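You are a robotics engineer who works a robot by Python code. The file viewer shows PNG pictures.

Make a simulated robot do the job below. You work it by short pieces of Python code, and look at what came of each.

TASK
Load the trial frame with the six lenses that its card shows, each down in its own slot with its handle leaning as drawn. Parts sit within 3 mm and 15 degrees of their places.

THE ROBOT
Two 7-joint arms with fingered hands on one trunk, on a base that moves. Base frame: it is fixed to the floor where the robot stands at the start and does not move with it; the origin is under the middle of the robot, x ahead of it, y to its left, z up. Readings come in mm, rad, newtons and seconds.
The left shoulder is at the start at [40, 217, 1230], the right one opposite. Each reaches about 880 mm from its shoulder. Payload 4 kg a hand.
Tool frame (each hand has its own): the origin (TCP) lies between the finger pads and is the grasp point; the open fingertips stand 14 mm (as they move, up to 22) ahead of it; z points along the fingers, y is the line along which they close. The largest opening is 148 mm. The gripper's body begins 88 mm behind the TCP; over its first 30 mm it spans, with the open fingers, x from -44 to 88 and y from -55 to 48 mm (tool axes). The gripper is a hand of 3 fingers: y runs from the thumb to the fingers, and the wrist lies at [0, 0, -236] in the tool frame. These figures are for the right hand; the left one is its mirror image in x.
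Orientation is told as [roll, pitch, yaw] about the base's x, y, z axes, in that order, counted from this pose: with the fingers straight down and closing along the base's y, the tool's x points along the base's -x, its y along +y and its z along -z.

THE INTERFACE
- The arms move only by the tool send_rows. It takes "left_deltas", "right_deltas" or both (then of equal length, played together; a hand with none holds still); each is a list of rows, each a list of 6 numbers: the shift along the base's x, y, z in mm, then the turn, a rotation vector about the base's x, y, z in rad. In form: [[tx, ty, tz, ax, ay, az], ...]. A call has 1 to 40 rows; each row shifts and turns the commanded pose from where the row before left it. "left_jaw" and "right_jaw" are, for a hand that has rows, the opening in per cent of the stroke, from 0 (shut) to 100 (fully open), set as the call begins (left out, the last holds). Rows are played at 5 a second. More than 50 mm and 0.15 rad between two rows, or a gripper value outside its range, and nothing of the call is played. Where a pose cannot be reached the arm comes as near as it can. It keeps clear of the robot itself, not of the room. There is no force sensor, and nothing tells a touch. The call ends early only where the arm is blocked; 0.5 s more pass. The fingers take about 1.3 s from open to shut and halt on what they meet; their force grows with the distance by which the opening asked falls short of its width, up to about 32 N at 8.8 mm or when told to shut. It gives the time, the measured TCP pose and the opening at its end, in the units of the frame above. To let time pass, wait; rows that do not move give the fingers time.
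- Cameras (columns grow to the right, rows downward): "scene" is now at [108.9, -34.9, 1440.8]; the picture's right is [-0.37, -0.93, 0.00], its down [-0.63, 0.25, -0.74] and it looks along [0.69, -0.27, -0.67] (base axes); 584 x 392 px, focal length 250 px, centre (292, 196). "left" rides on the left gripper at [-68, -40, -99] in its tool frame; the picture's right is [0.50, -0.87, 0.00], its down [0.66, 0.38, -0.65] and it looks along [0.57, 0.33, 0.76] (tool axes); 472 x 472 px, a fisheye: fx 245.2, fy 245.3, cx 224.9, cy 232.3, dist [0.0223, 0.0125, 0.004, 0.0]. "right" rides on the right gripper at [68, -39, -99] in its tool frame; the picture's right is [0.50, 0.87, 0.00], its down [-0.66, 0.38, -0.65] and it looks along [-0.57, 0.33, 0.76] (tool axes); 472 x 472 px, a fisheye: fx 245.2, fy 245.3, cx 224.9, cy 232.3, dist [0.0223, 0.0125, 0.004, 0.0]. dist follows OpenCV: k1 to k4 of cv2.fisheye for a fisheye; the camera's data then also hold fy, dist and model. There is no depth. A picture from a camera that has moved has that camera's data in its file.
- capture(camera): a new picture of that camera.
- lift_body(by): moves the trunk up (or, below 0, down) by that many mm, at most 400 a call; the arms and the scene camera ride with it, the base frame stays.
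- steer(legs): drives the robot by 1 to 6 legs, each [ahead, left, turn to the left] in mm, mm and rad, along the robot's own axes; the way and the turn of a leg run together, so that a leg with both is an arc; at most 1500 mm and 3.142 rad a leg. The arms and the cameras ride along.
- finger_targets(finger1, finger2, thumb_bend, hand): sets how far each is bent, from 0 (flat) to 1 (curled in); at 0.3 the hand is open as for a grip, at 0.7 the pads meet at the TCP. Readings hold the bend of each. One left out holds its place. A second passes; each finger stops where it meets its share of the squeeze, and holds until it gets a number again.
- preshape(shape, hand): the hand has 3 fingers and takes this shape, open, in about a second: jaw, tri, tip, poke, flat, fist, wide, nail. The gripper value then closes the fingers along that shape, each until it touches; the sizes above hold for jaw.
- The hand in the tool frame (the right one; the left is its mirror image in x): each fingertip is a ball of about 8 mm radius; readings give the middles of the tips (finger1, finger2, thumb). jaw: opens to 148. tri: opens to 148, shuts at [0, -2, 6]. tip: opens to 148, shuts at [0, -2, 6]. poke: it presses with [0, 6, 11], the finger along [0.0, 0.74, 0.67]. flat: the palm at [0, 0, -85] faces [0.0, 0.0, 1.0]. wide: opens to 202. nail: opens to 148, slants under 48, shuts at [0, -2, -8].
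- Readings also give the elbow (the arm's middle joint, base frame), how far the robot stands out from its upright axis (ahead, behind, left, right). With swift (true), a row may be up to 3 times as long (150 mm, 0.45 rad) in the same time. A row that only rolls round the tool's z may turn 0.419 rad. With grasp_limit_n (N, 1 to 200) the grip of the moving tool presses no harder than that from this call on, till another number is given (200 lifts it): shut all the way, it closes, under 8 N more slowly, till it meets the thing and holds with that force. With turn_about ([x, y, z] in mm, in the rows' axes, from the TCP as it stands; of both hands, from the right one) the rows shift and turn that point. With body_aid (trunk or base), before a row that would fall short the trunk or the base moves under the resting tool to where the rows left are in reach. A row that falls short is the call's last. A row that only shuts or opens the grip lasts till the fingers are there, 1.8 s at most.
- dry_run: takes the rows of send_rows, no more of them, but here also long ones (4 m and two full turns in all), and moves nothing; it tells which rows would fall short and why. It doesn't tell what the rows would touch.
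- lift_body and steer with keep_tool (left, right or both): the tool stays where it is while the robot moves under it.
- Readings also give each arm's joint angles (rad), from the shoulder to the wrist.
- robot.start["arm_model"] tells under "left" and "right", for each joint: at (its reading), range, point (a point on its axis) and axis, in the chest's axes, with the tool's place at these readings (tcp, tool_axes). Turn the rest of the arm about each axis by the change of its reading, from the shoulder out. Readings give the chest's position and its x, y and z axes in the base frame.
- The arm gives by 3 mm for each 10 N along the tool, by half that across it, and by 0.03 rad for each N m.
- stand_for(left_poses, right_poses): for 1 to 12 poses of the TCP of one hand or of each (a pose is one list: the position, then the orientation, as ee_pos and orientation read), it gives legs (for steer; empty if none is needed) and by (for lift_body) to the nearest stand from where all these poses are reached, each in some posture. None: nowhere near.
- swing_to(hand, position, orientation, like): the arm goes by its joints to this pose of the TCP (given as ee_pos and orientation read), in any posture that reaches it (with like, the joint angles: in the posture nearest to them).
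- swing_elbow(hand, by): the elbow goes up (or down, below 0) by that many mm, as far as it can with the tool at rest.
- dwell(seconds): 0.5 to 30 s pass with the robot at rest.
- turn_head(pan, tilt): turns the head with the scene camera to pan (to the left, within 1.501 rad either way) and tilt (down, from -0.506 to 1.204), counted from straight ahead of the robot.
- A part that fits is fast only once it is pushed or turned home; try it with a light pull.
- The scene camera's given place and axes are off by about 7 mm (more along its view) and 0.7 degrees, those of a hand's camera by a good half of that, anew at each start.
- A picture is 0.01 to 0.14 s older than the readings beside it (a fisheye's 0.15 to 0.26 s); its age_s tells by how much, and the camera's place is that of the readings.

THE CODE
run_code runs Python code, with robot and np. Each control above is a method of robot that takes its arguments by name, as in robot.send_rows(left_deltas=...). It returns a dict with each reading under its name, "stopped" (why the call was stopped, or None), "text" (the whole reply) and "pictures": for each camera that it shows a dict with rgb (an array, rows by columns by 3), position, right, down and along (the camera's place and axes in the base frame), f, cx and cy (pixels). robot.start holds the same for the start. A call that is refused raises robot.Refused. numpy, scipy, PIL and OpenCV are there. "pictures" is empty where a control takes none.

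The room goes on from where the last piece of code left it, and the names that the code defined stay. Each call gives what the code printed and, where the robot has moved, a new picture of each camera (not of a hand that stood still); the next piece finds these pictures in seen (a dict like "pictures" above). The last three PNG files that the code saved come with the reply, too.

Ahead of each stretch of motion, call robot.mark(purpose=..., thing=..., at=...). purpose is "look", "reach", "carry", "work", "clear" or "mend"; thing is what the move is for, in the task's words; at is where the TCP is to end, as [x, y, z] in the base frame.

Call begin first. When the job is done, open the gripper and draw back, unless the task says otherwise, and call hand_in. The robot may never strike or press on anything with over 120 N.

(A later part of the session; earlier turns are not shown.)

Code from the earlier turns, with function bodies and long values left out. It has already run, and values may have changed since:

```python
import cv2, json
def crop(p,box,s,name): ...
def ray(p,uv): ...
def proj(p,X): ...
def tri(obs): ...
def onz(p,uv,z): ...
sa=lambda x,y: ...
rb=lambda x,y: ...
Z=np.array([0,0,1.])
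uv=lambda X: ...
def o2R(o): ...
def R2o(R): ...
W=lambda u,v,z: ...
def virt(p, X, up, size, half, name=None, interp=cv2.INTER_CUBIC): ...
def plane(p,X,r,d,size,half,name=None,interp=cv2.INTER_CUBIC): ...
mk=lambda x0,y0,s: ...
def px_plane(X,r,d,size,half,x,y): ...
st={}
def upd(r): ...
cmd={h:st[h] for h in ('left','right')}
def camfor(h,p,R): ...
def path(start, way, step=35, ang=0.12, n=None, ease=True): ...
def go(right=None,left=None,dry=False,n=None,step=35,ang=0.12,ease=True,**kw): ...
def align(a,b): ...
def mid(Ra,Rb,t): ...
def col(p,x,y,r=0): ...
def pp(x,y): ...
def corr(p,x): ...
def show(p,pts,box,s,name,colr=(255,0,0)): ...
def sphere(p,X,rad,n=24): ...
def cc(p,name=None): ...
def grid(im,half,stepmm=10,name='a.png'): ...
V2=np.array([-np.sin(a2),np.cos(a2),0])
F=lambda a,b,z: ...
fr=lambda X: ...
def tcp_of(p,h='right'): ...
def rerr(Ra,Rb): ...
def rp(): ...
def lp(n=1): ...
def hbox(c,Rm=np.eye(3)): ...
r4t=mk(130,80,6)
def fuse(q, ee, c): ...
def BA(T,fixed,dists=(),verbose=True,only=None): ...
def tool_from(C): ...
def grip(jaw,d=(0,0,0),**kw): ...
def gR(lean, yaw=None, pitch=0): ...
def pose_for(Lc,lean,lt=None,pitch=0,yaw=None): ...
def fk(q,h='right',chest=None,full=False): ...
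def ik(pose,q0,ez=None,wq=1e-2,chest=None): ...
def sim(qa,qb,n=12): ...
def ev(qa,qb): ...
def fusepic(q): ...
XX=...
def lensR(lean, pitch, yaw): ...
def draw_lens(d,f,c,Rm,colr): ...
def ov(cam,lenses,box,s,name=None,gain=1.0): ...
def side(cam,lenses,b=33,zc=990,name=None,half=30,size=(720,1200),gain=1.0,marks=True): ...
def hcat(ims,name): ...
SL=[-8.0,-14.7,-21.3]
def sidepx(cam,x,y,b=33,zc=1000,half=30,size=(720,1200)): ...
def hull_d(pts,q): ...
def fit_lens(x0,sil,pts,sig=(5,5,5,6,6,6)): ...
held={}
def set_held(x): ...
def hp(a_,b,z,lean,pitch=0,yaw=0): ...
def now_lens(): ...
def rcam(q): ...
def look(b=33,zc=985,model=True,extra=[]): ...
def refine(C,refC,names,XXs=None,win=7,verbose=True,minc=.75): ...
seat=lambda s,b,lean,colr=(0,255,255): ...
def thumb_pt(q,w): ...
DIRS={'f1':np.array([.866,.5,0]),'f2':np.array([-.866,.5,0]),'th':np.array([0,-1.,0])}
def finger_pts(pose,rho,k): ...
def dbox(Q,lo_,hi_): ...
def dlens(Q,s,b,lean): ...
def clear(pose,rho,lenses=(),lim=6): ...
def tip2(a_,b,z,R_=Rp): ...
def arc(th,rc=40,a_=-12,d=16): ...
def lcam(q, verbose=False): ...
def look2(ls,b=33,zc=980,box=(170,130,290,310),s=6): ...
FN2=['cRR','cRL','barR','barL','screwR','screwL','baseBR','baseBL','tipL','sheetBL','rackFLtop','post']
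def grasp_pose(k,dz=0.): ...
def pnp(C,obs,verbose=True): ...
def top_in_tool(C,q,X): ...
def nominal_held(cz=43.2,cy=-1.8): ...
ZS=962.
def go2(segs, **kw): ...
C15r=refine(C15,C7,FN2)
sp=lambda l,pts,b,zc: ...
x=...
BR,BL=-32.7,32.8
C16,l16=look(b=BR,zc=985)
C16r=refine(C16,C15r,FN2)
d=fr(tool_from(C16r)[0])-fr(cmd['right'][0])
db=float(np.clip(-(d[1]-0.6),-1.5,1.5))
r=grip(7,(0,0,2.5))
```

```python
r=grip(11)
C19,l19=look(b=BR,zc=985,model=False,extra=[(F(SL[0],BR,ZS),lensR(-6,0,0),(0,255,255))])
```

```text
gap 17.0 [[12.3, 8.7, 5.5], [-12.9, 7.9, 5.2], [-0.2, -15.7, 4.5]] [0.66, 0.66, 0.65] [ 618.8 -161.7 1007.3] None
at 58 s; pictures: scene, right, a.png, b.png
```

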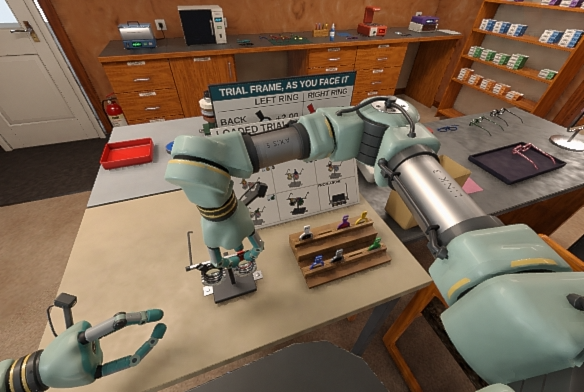

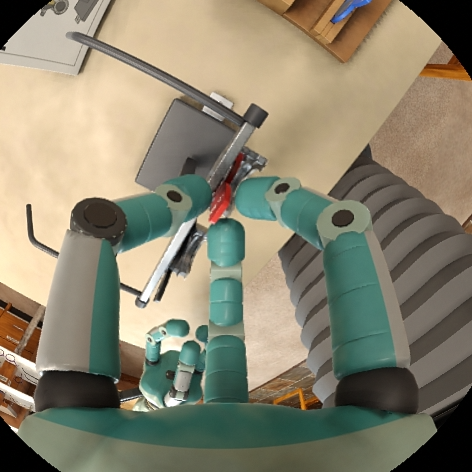

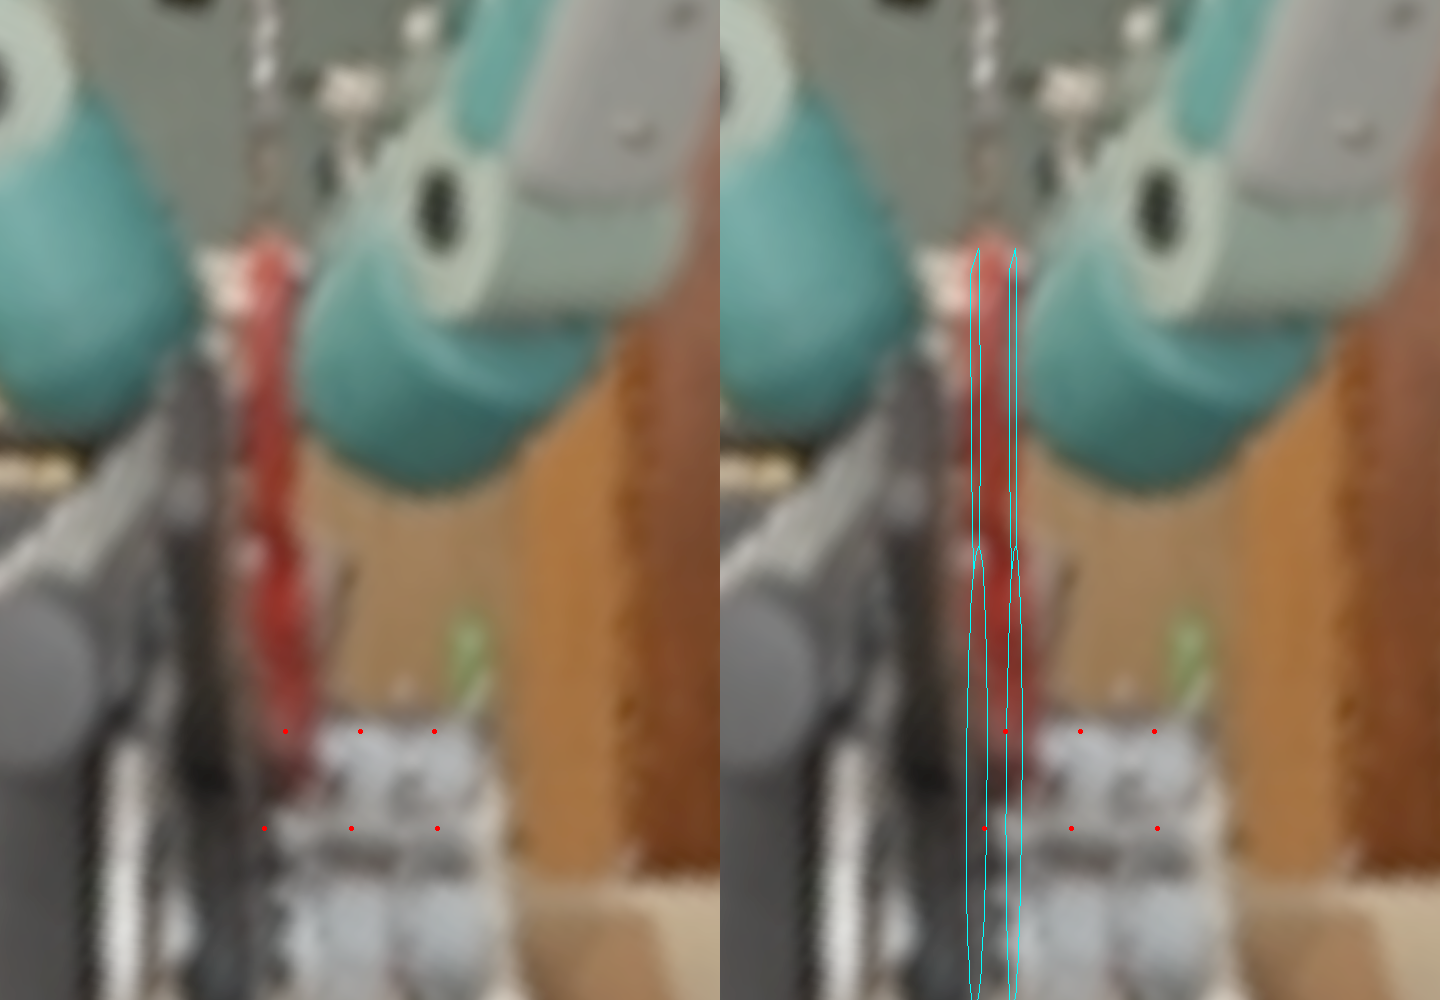

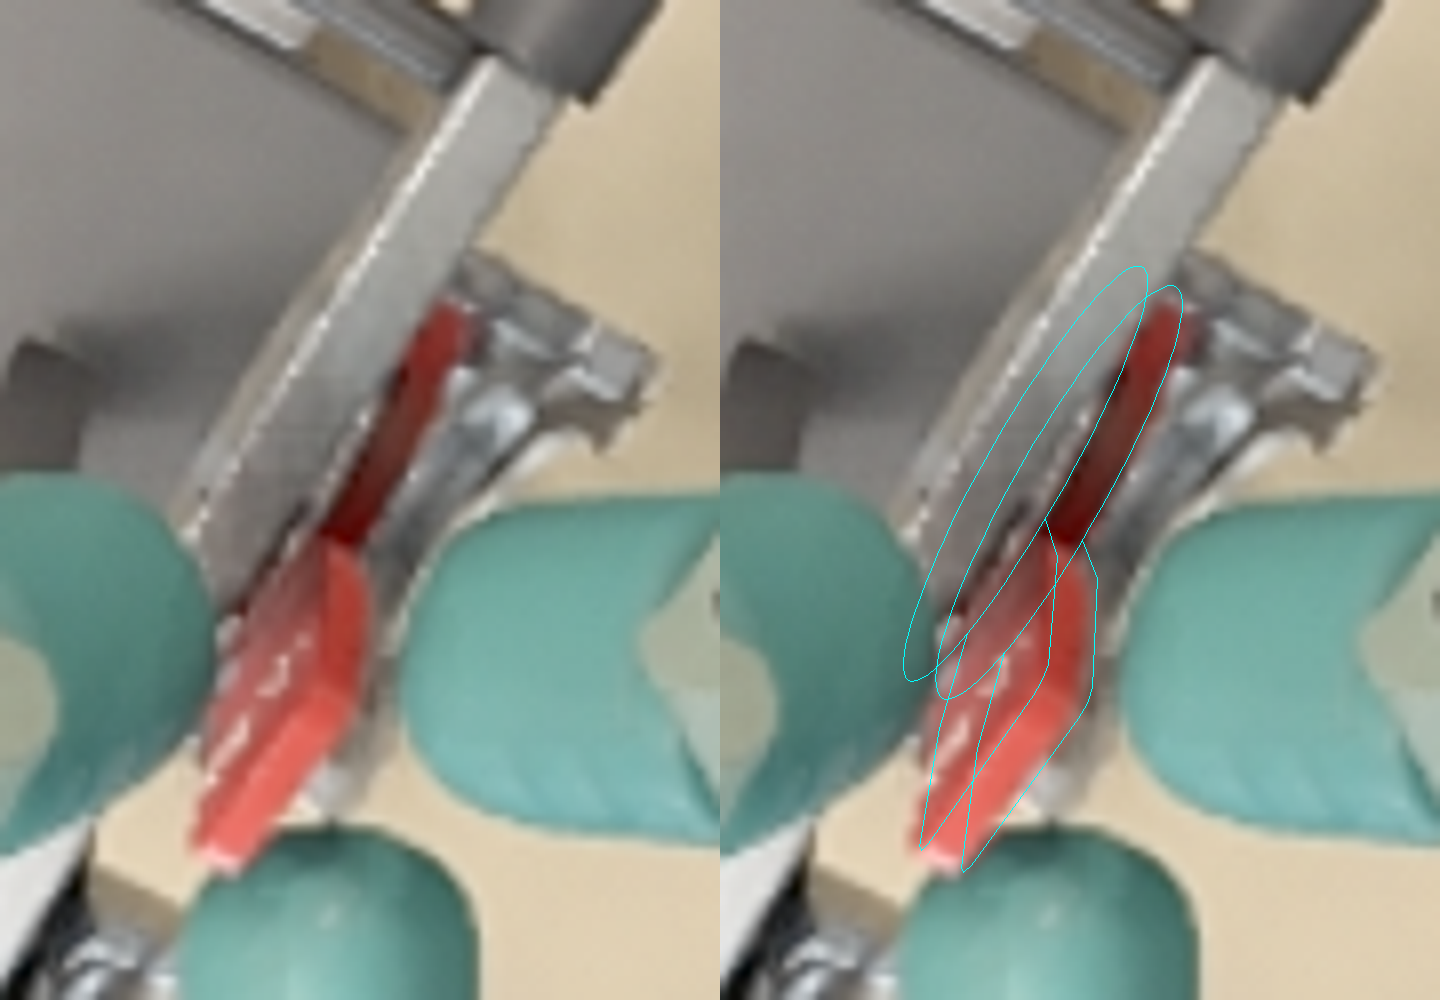

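```python
ZS=963.
Rf=gR(-3);rho=24
def tip1(a_,b,z,R_=Rf): return (F(a_,b,z)-R_@(DIRS['f1']*rho+[0,0,6]),R_)
p0,R0_=cmd['right']
w0=[(p0+Z*3,R0_),tip1(-14,-48.5,1006),tip1(-9,-48,1006)]
for q,ln in[(w0[1],-7),(w0[2],-7),(tip1(-9,-40,1006),-14),(tip1(-9,-30,1006),-28)]: print(fr(q[0]),clear(q,rho,[(0,BR,ln),(0,BL,-31)]))
robot.mark(purpose='work',thing='red lens handle',at=list(tip1(-9,-30,1006)[0]))
r=go2([(w0,5,False),([tip1(-9,-31,1006)],2.8,True)],right_jaw=22)
C20,l20,s20=look2([seat(0,BR,-28),seat(0,BL,-31)],b=BR,box=(170,120,290,300))
```

```text
[  -2.   -27.4 1010.9] {'f1-lens0R': 5.2, 'f2-lens0R': 4.8}
[   3.   -26.9 1010.9] {'f1-lens0R': 3.9, 'f2-bar': 5.8, 'f2-lens0R': 4.5}
[   3.   -18.9 1010.9] {'f1-lens0R': 1.0, 'f2-bar': 5.8}
[   3.    -8.9 1010.9] {'f1-lens0R': 1.3, 'f2-bar': 5.8}
n 13 at [   3.8   -8.6 1010.4] err [ 0.8  1.3 -0.5] gap 33.7 [[21.2, 10.9, 6.3], [-21.0, 12.4, 6.0], [-0.5, -24.2, 5.8]]
at 61 s; pictures: scene, right, a.png, b.png, c.png
```

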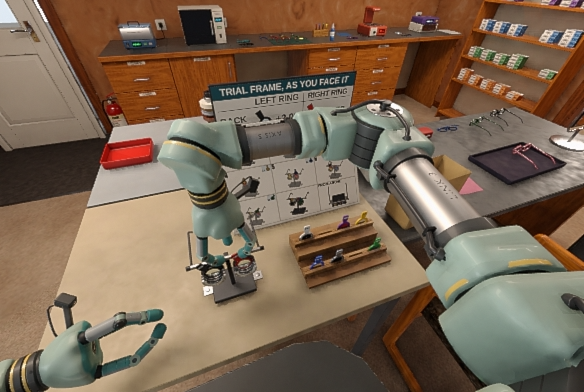

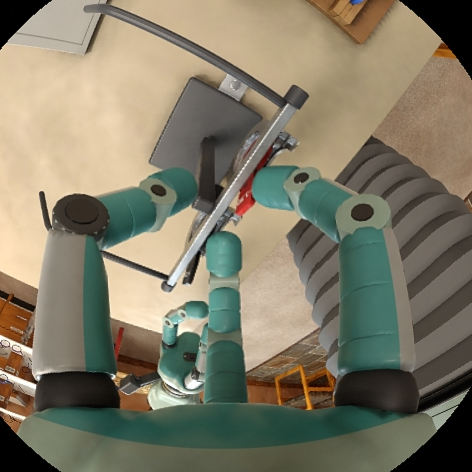

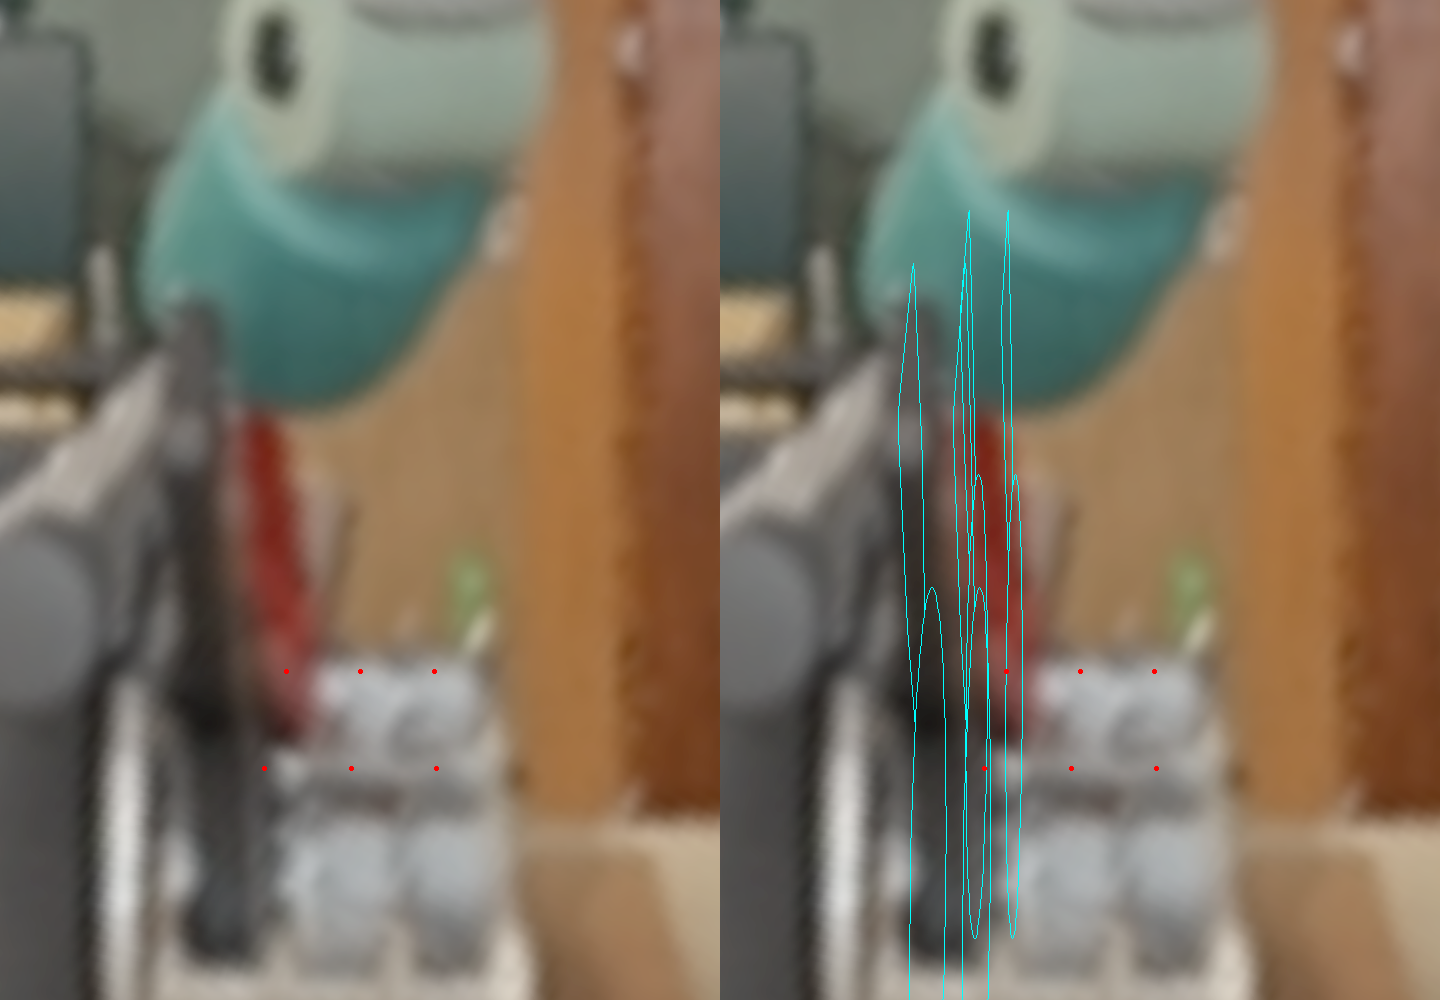

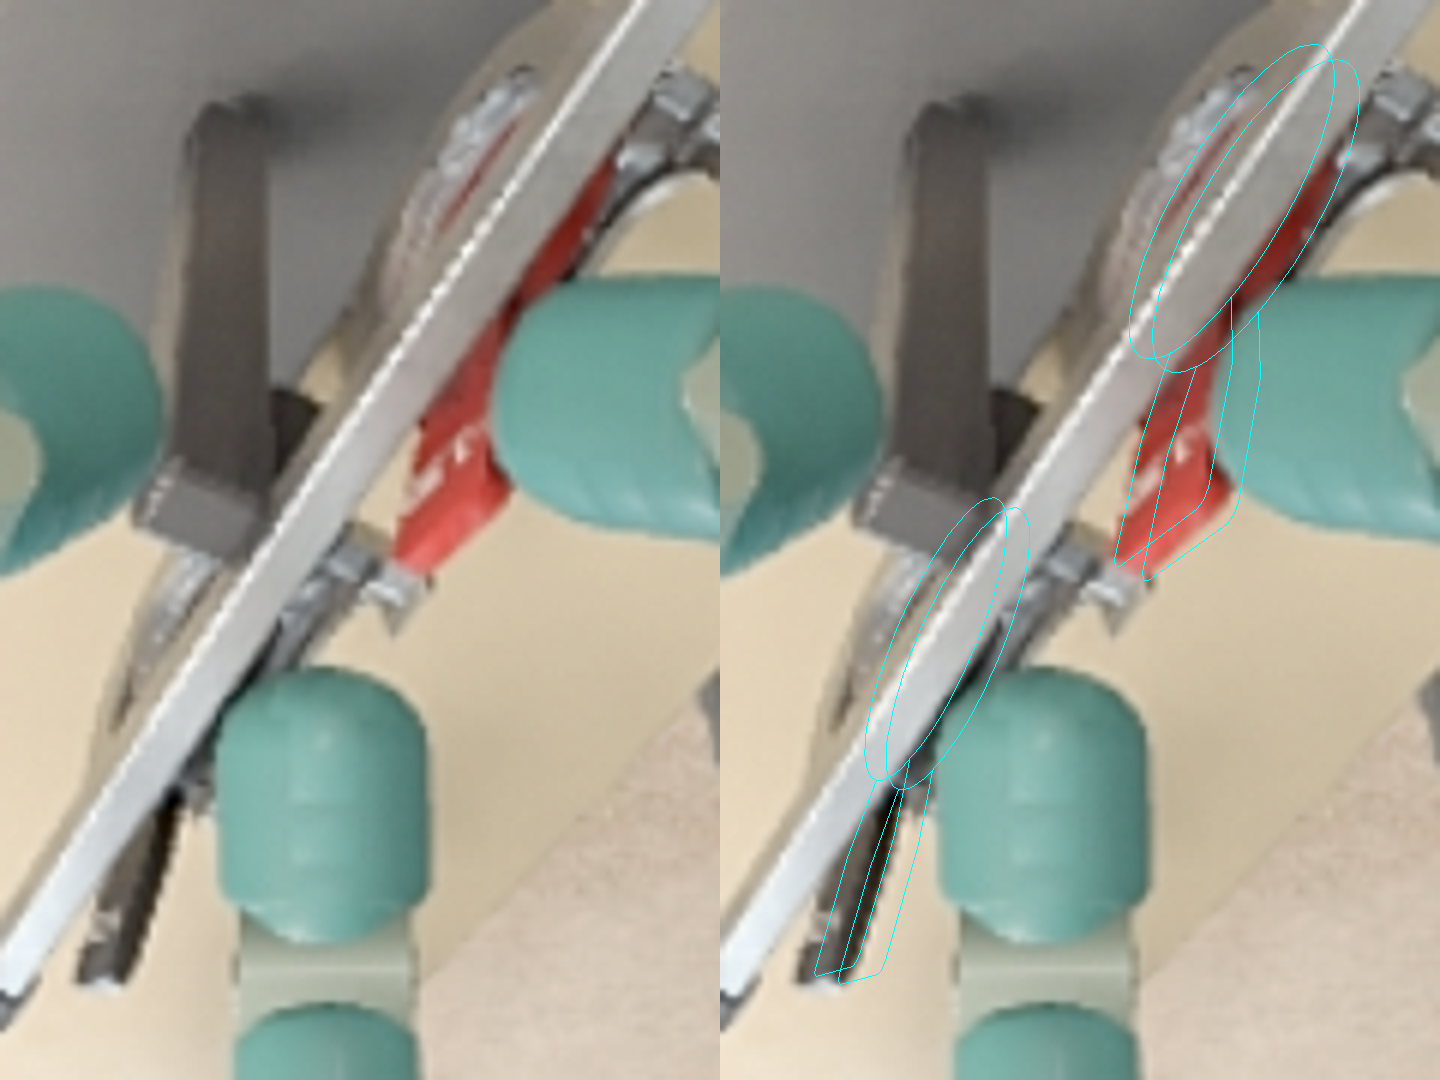

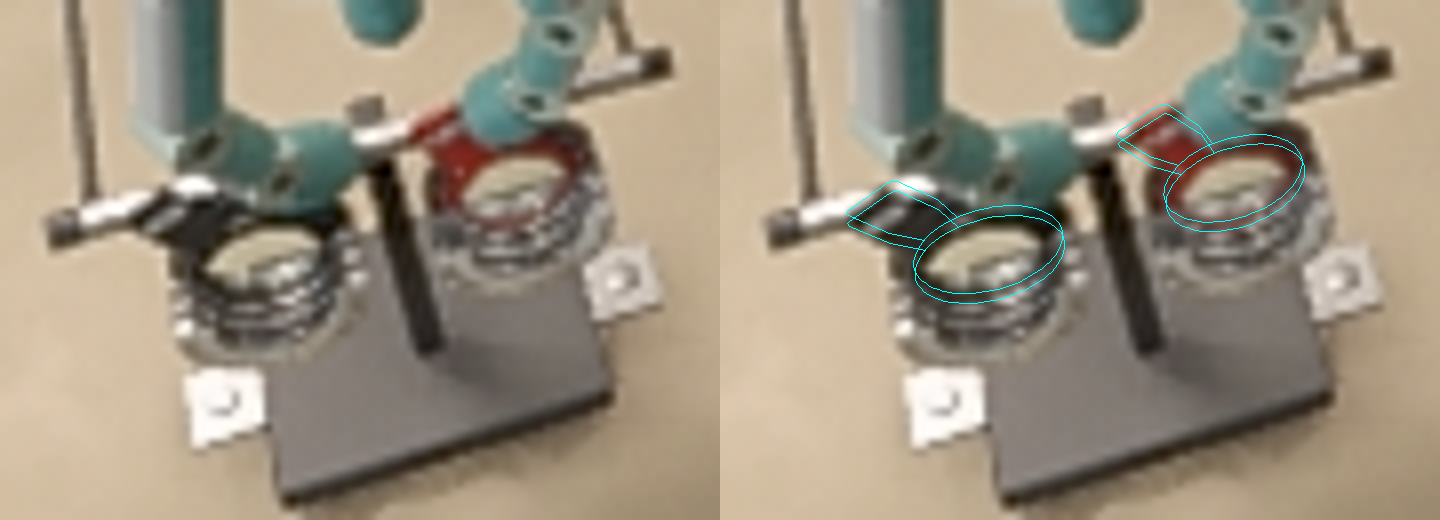

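```python
r=go(right=[tip1(-9,-29.2,1006)],n=3)
g=grasp_pose('yellow',2.8)
robot.mark(purpose='reach',thing='yellow lens',at=list(g[0]))
r=go2([([tip1(-10,-33,1013),tip1(-11,-38,1030)],9,False),([(F(15,-130,1048),gR(0)),(g[0]+Z*55+V2*35,gR(0)),(g[0]+Z*20+V2*1.2,gR(0))],38,True)])
Ra=rp();Ca=rcam(Ra)
show(Ca,hbox(XX['yellow'])+hbox(XX['purple'])+hbox(XX['white'])+hbox(XX['green'])+hbox(XX['grey'])+[XX[k] for k in('ysl','psl','rsl','railBR','railFR','rackFRtop','gsl')],(130,60,380,300),5,'a.png')
def check(ls,b=0):
    l=lcam(lp(4));sc_=robot.capture(camera='scene')['pictures']['scene'];sc_['cam']='scene';Cs=cc(sc_)
    hcat([side(l,[],b=b,zc=980,gain=1.4,size=(720,1000)),side(l,ls,b=b,zc=980,gain=1.4,size=(720,1000))],'b.png')
    hcat([ov(Cs,[],(180,240,270,305),8,gain=1.4),ov(Cs,ls,(180,240,270,305),8,gain=1.4)],'c.png');return l,Cs
l21,s21=check([seat(0,BR,-30),seat(0,BL,-31)])
```

```text
right n 3 at [ 632.9 -142.2 1010.7] err [-0.2  0.1 -0.2] rot err deg [-0.15  0.18  0.1 ] gap 33.7
n 17 at [  43.3 -374.1  981.3] err [ 0.1 -0.9  2. ] gap 33.7 [[21.2, 10.9, 6.3], [-21.0, 12.4, 6.0], [-0.5, -24.2, 5.8]]
at 67 s; pictures: scene, right, a.png, b.png, c.png
```

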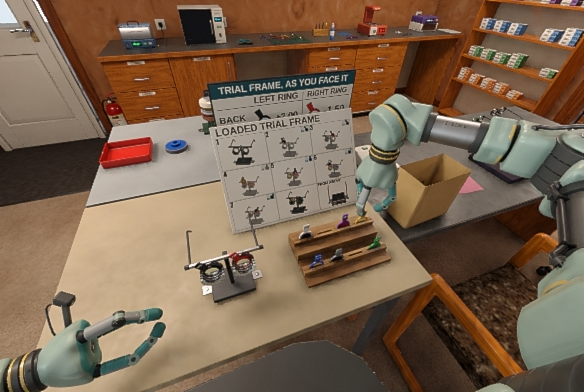

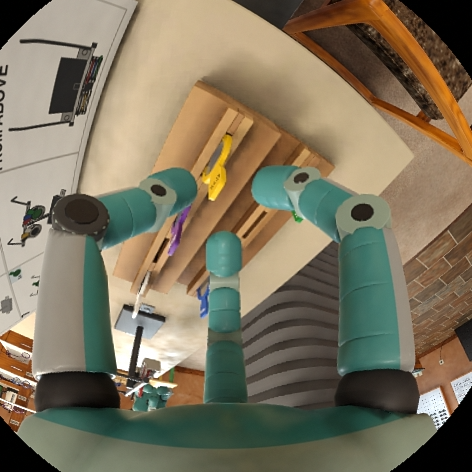

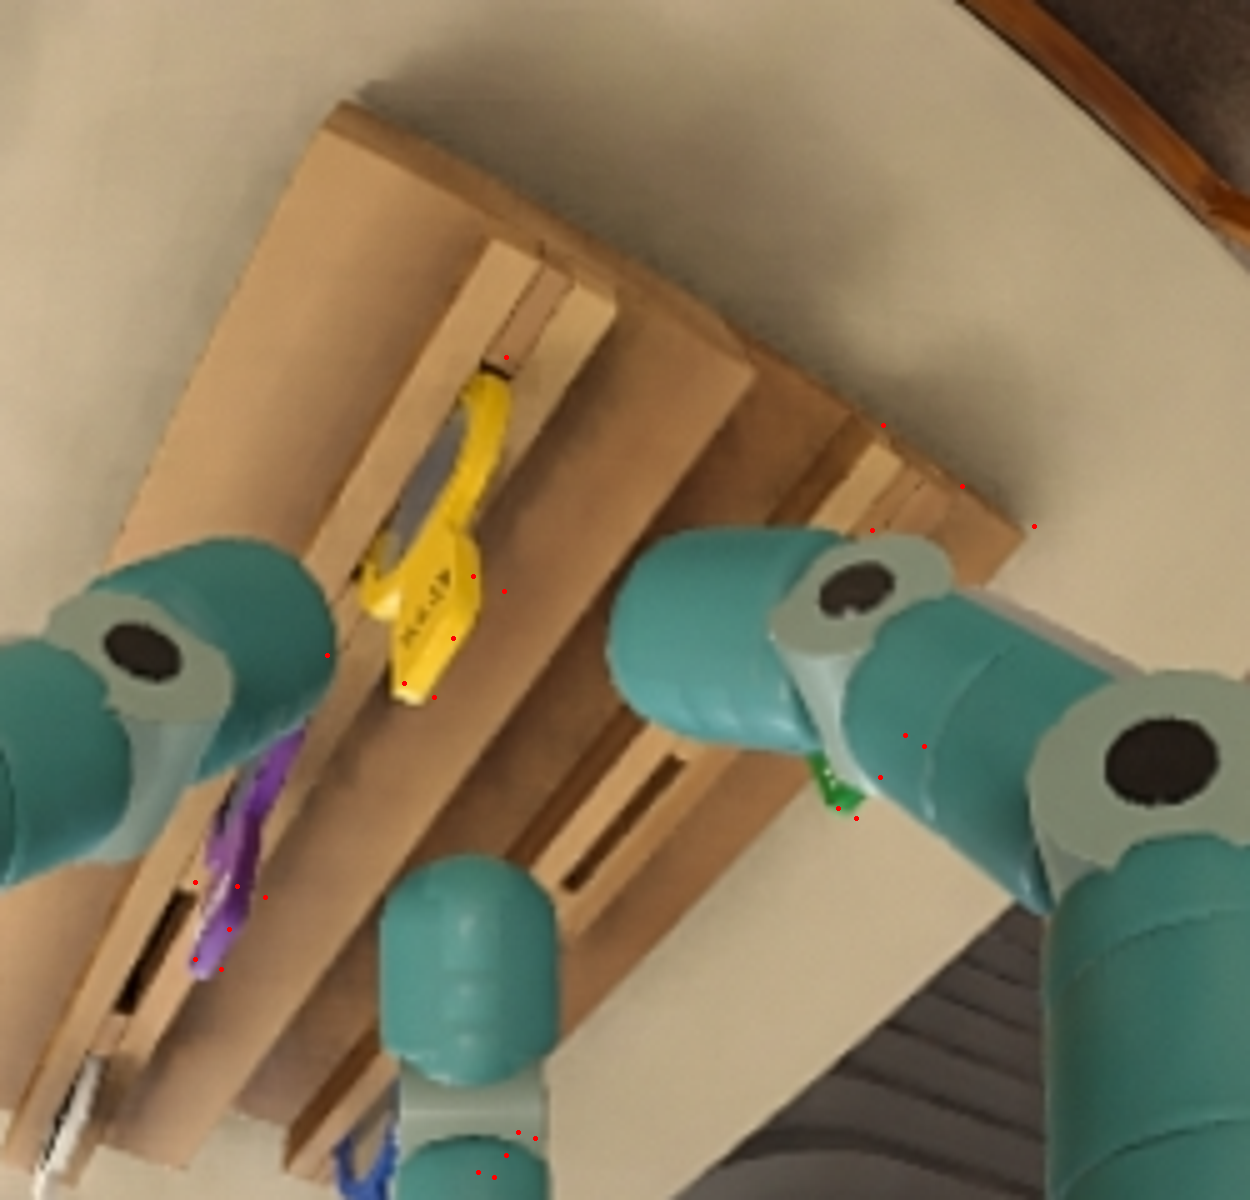

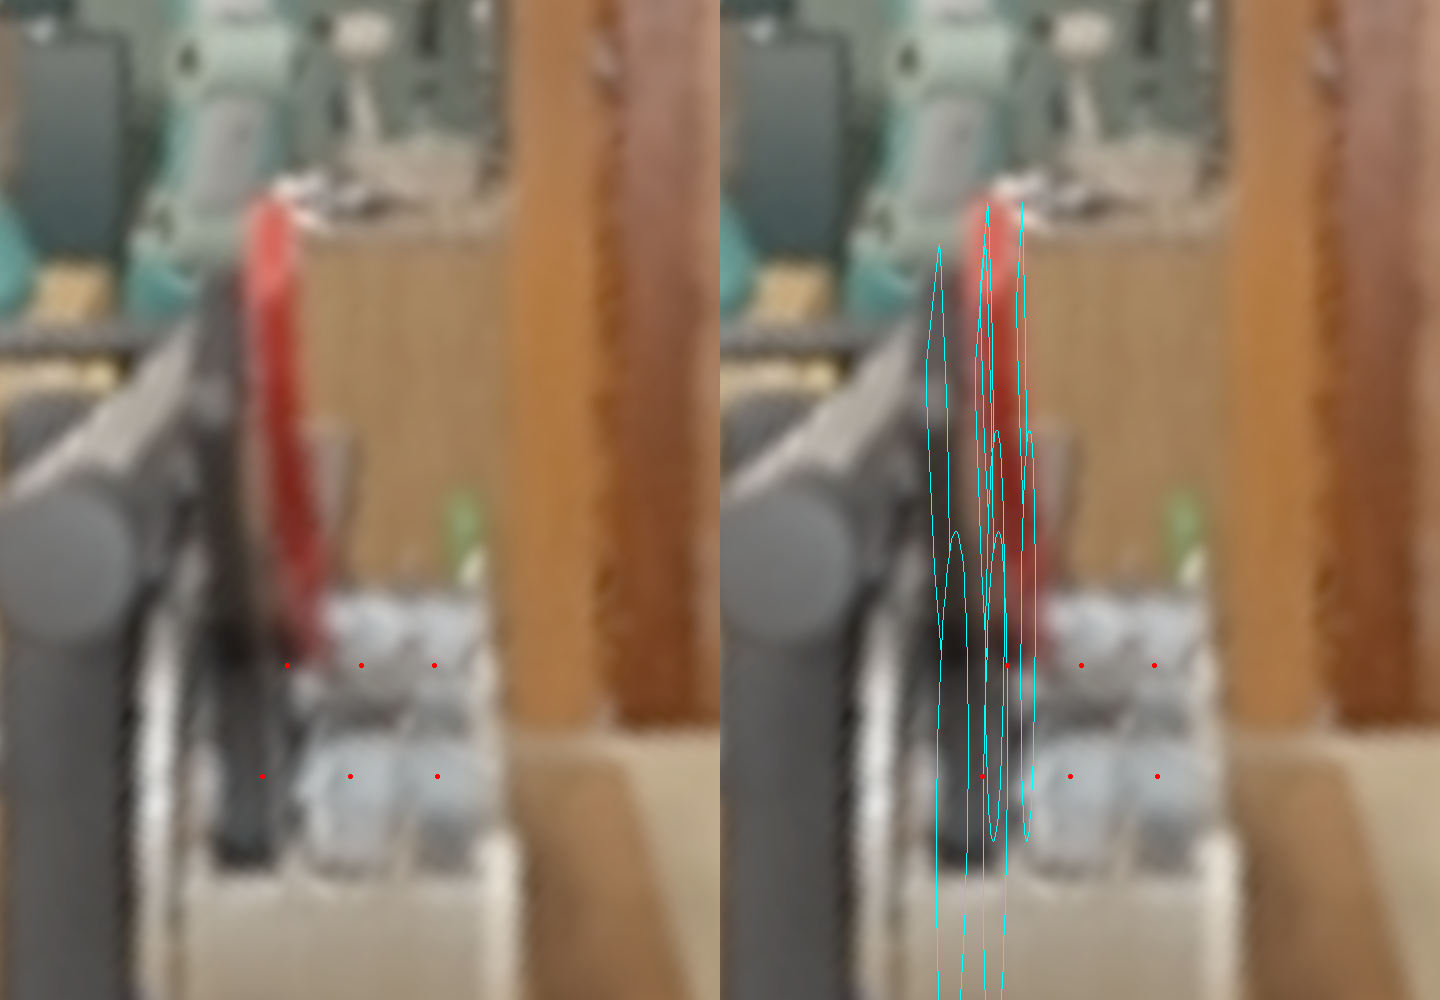

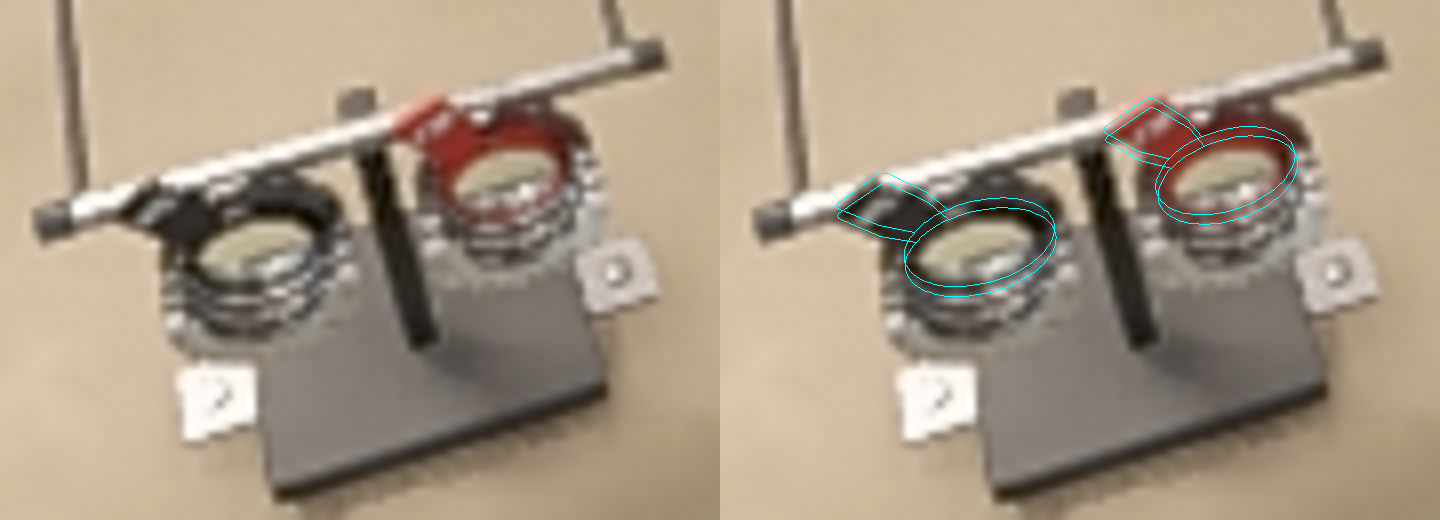

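```python
g5=mk(130,60,5)
Ca=pnp(Ca,{'yellow':g5(440,648),'purple':g5(222,938),'ysl':g5(497,369),'rsl':g5(186,892),'railBR':g5(873,441),'rackFRtop':g5(1025,537),'ksl':g5(680,760)})
Y=top_in_tool(Ca,g5(440,648),XX['yellow'])
d=tool_from(Ca)[0]-cmd['right'][0];d[2]=0
g=grasp_pose('yellow',2.6);tg=g[0]+(Y-XX['yellow'])-d
r=go(right=[(tg,g[1])],step=7,right_jaw=19)
Rb=rp();Cb=refine(rcam(Rb),Ca,['yellow','purple','ysl','rsl','railBR','rackFRtop','ksl','white'],win=9)
p_,R_=tool_from(Cb);print('top in tool',(R_.T@(Y-p_)).round(1),'true-cmd',(fr(p_)-fr(cmd['right'][0])).round(1))
show(Cb,hbox(Y)+hbox(XX['purple']),(130,80,330,300),6,'a.png')
```

```text
true - cmd [ 0.2 -2.8  1.4] {'yellow': 0.7, 'purple': 0.4, 'ysl': 0.2, 'rsl': 0.8, 'railBR': 1.3, 'rackFRtop': 0.5, 'ksl': 0.7}
top [ 666.4 -510.   956.5] vs [ 666.2 -509.6  956.5] in tool [-1.3 -3.4 24.2]
right n 5 at [ 662.5 -506.8  959.9] err [-0.7  0.2  0.8] rot err deg [-0.05  0.29 -0.12] gap 28.1
cam shift [ 0.7 -0.9  3.4] [('yellow', 0.78, np.float64(0.5)), ('purple', 0.85, np.float64(3.5)), ('ysl', 0.88, np.float64(0.0)), ('rsl', 0.88, np.float64(0.6)), ('railBR', 0.96, np.float64(0.3)), ('rackFRtop', 0.99, np.float64(0.3)), ('ksl', 0.97, np.float64(0.2))]
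top in tool [ 1.9 -2.4  6. ] true-cmd [ 0.8 -0.9  3.5]
at 68 s; pictures: scene, right, a.png
```

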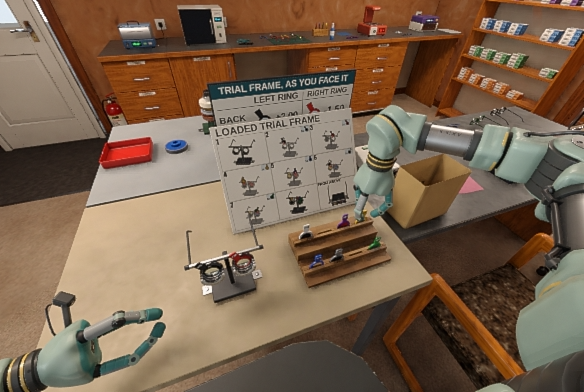

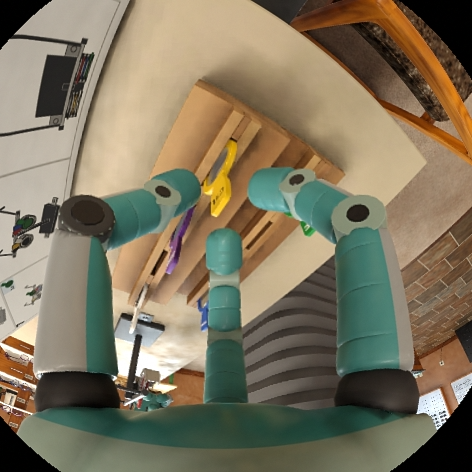

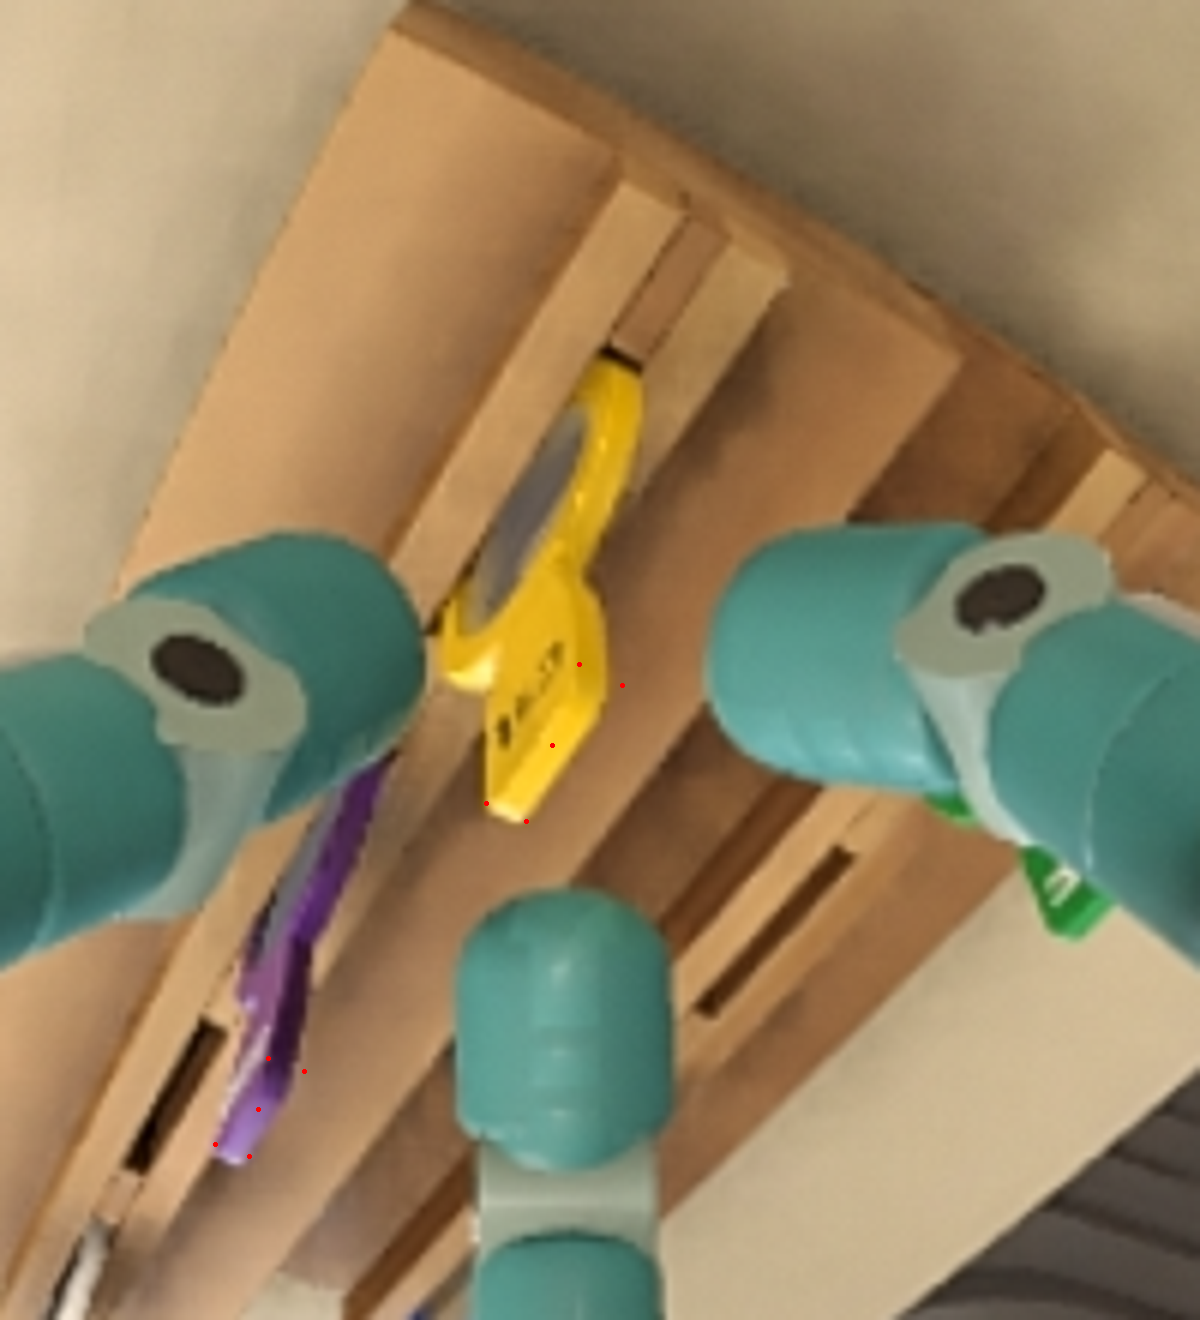

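```python
XX['yellow']=Y
Cb=pnp(rcam(Rb),{'yellow':r4t(548,753),'purple':r4t(255,1122),'ysl':r4t(622,359),'rsl':r4t(214,1020),'railBR':r4t(1110,450),'ksl':r4t(847,850)})
p_,R_=tool_from(Cb);print('top in tool',(R_.T@(Y-p_)).round(1), fr(st['right'][0])-fr(cmd['right'][0]),fr(tcp_of(Rb)[0])-fr(cmd['right'][0]))
```

```text
true - cmd [ 0.5 -0.8  1.8] {'yellow': 0.3, 'purple': 0.5, 'ysl': 0.4, 'rsl': 0.7, 'railBR': 1.8, 'ksl': 1.7}
top in tool [ 2.  -2.8  4.4] [-0.7  0.2  0.8] [ 1.   0.2 -0.1]
at 68 s; pictures: none, as the robot has not moved
```

```python
r=go(right=[(cmd['right'][0]-1.8*V2-1.0*Z,cmd['right'][1])],n=1,ease=False)
r=grip(0,grasp_limit_n=12)
Rc=rp();Cc=refine(rcam(Rc),Cb,['ysl','rsl','railBR','rackFRtop','ksl','white','purple'],win=9)
p_,R_=tool_from(Cc);print('top in tool',(R_.T@(XX['yellow']-p_)).round(1));crop(Rc,(130,80,330,300),6,'a.png')
```

```text
right n 1 at [ 663.9 -509.9  958.2] err [ 0.7 -1.1  0.1] rot err deg [-0.05  0.29 -0.12] gap 27.9
gap 2.8 [[5.6, 5.0, 4.8], [-6.8, 4.6, 4.5], [0.0, -9.9, 6.2]] [0.71, 0.7, 0.69] [ 664.2 -510.1  958.1] None
cam shift [-0.2 -0.8 -0.5] [('ysl', 0.93, np.float64(0.3)), ('rsl', 0.93, np.float64(0.2)), ('railBR', 0.97, np.float64(0.4)), ('rackFRtop', 0.99, np.float64(0.3)), ('ksl', 0.89, np.float64(6.6)), ('purple', 0.95, np.float64(0.4))]
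top in tool [-0.3 -2.5  1.5]
at 70 s; pictures: scene, right, a.png
```

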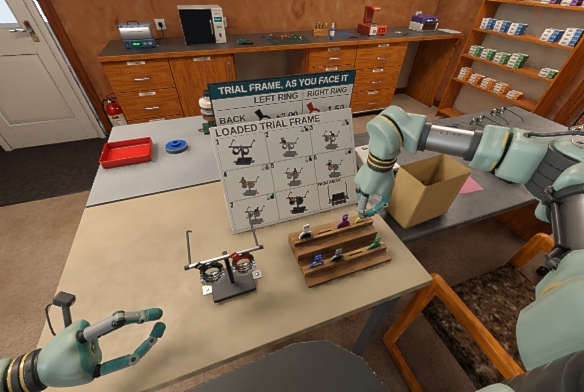

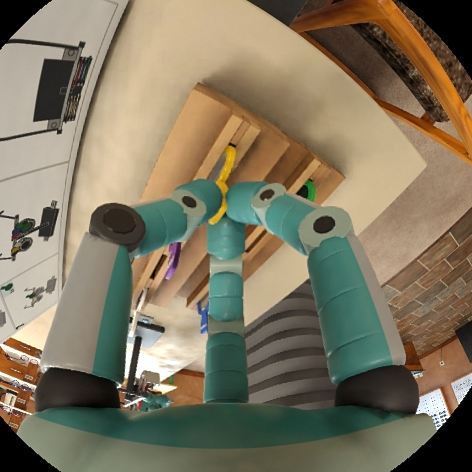

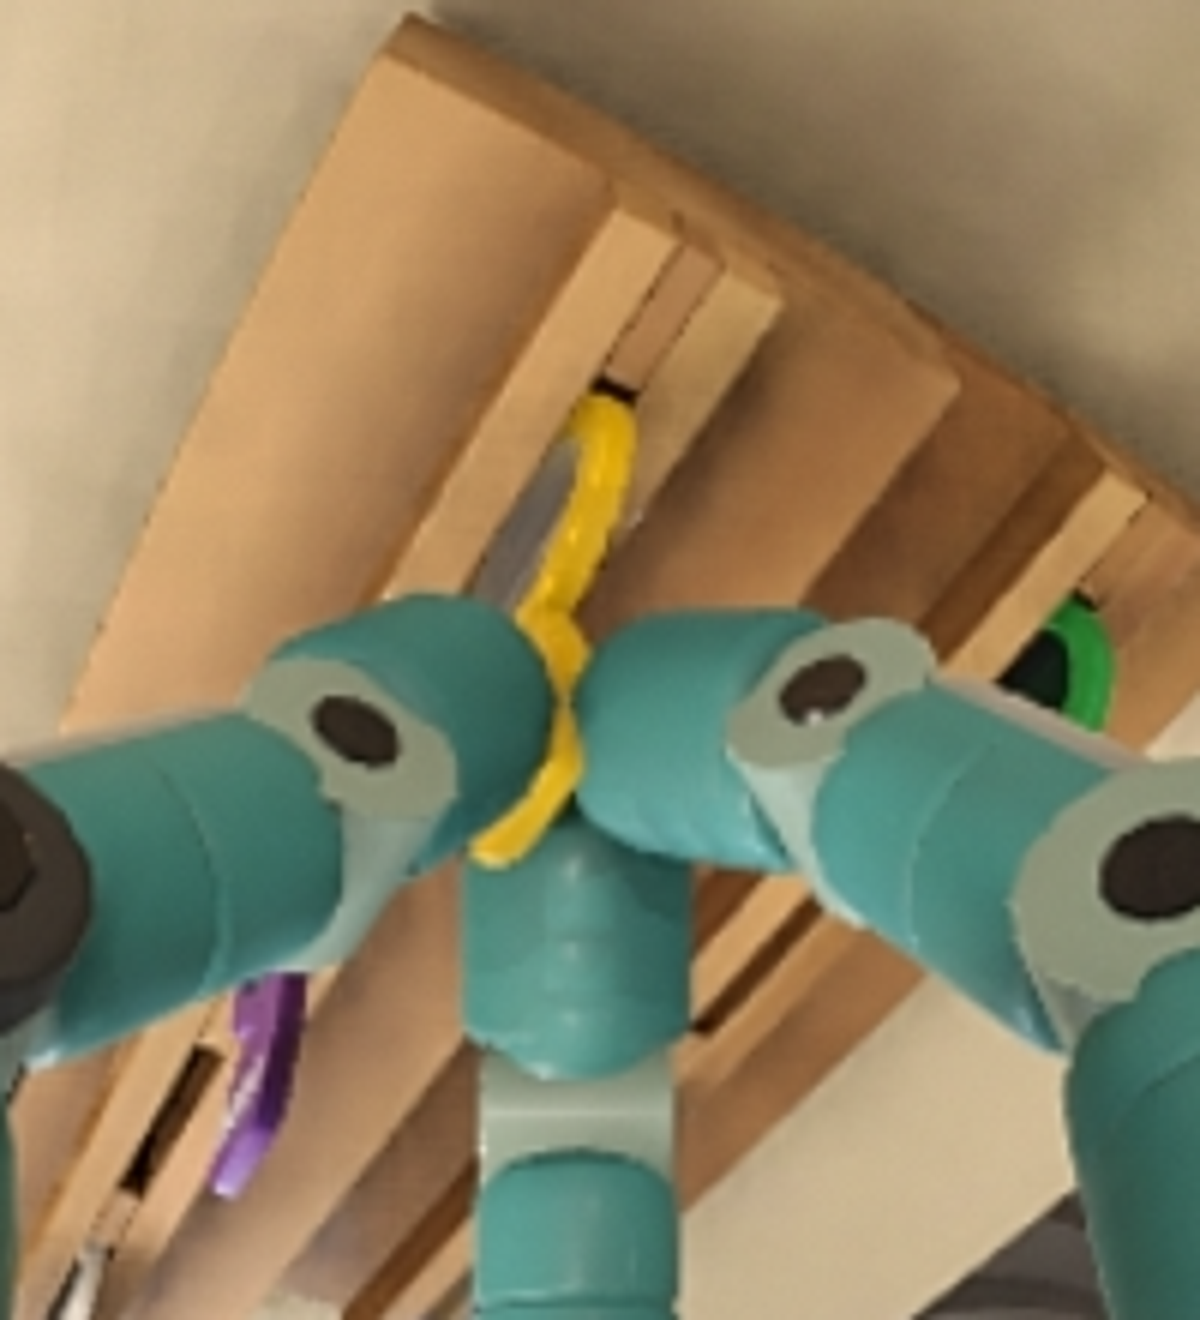

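```python
nominal_held(cz=42.8,cy=-1.0);held['R']=gR(0).T@lensR(0,2.5,-1.5)
robot.mark(purpose='carry',thing='yellow lens',at=list(hp(SL[1],BL,ZS,2)[0]))
p0,R0_=cmd['right']
r=go2([([(p0+Z*32,R0_)],9,False)])
q=rp();crop(q,(130,80,330,300),5,'c.png')
def colmask(q,kind):
    h=cv2.cvtColor(q['rgb'],cv2.COLOR_RGB2HSV)[150:185,205:250].astype(int)
    m={'yellow':(abs(h[...,0]-23)<6)&(h[...,1]>170),'blue':(abs(h[...,0]-112)<10)&(h[...,1]>100),'green':(abs(h[...,0]-60)<18)&(h[...,1]>120),'white':(h[...,1]<45)&(h[...,2]>120)}[kind]
    ys,xs=np.nonzero(m);return len(xs),(round(xs.mean()+205,1),round(ys.mean()+150,1)) if len(xs) else None
a_,b_=colmask(Rc,'yellow'),colmask(q,'yellow');print(a_,b_)
if b_[0]>120 and np.hypot(*(np.array(a_[1])-b_[1]))<6:
    r=go2([([hp(38,-350,1000,0),hp(-5,-190,1018,0),hp(-28,-80,1012,0),hp(-26,0,1002,2),hp(-17,BL,990,3)],38,True)])
    C22,l22=look(b=BL,zc=995)
```

```text
n 4 at [  42.2 -374.3  990.7] err [-1.2 -0.6  0.6] gap 2.7 [[4.1, 3.3, 5.3], [-7.6, 4.2, 4.5], [-0.2, -9.1, 5.8]] 
(348, (np.float64(227.2), np.float64(166.3))) (398, (np.float64(228.5), np.float64(166.3)))
n 16 at [ -19.5   30.2 1034.7] err [ 0.4 -0.3  2. ] gap 2.4 [[4.1, 3.3, 5.3], [-7.3, 4.1, 4.7], [-0.2, -9.1, 5.8]]
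at 76 s; pictures: scene, right, c.png, a.png, b.png
```

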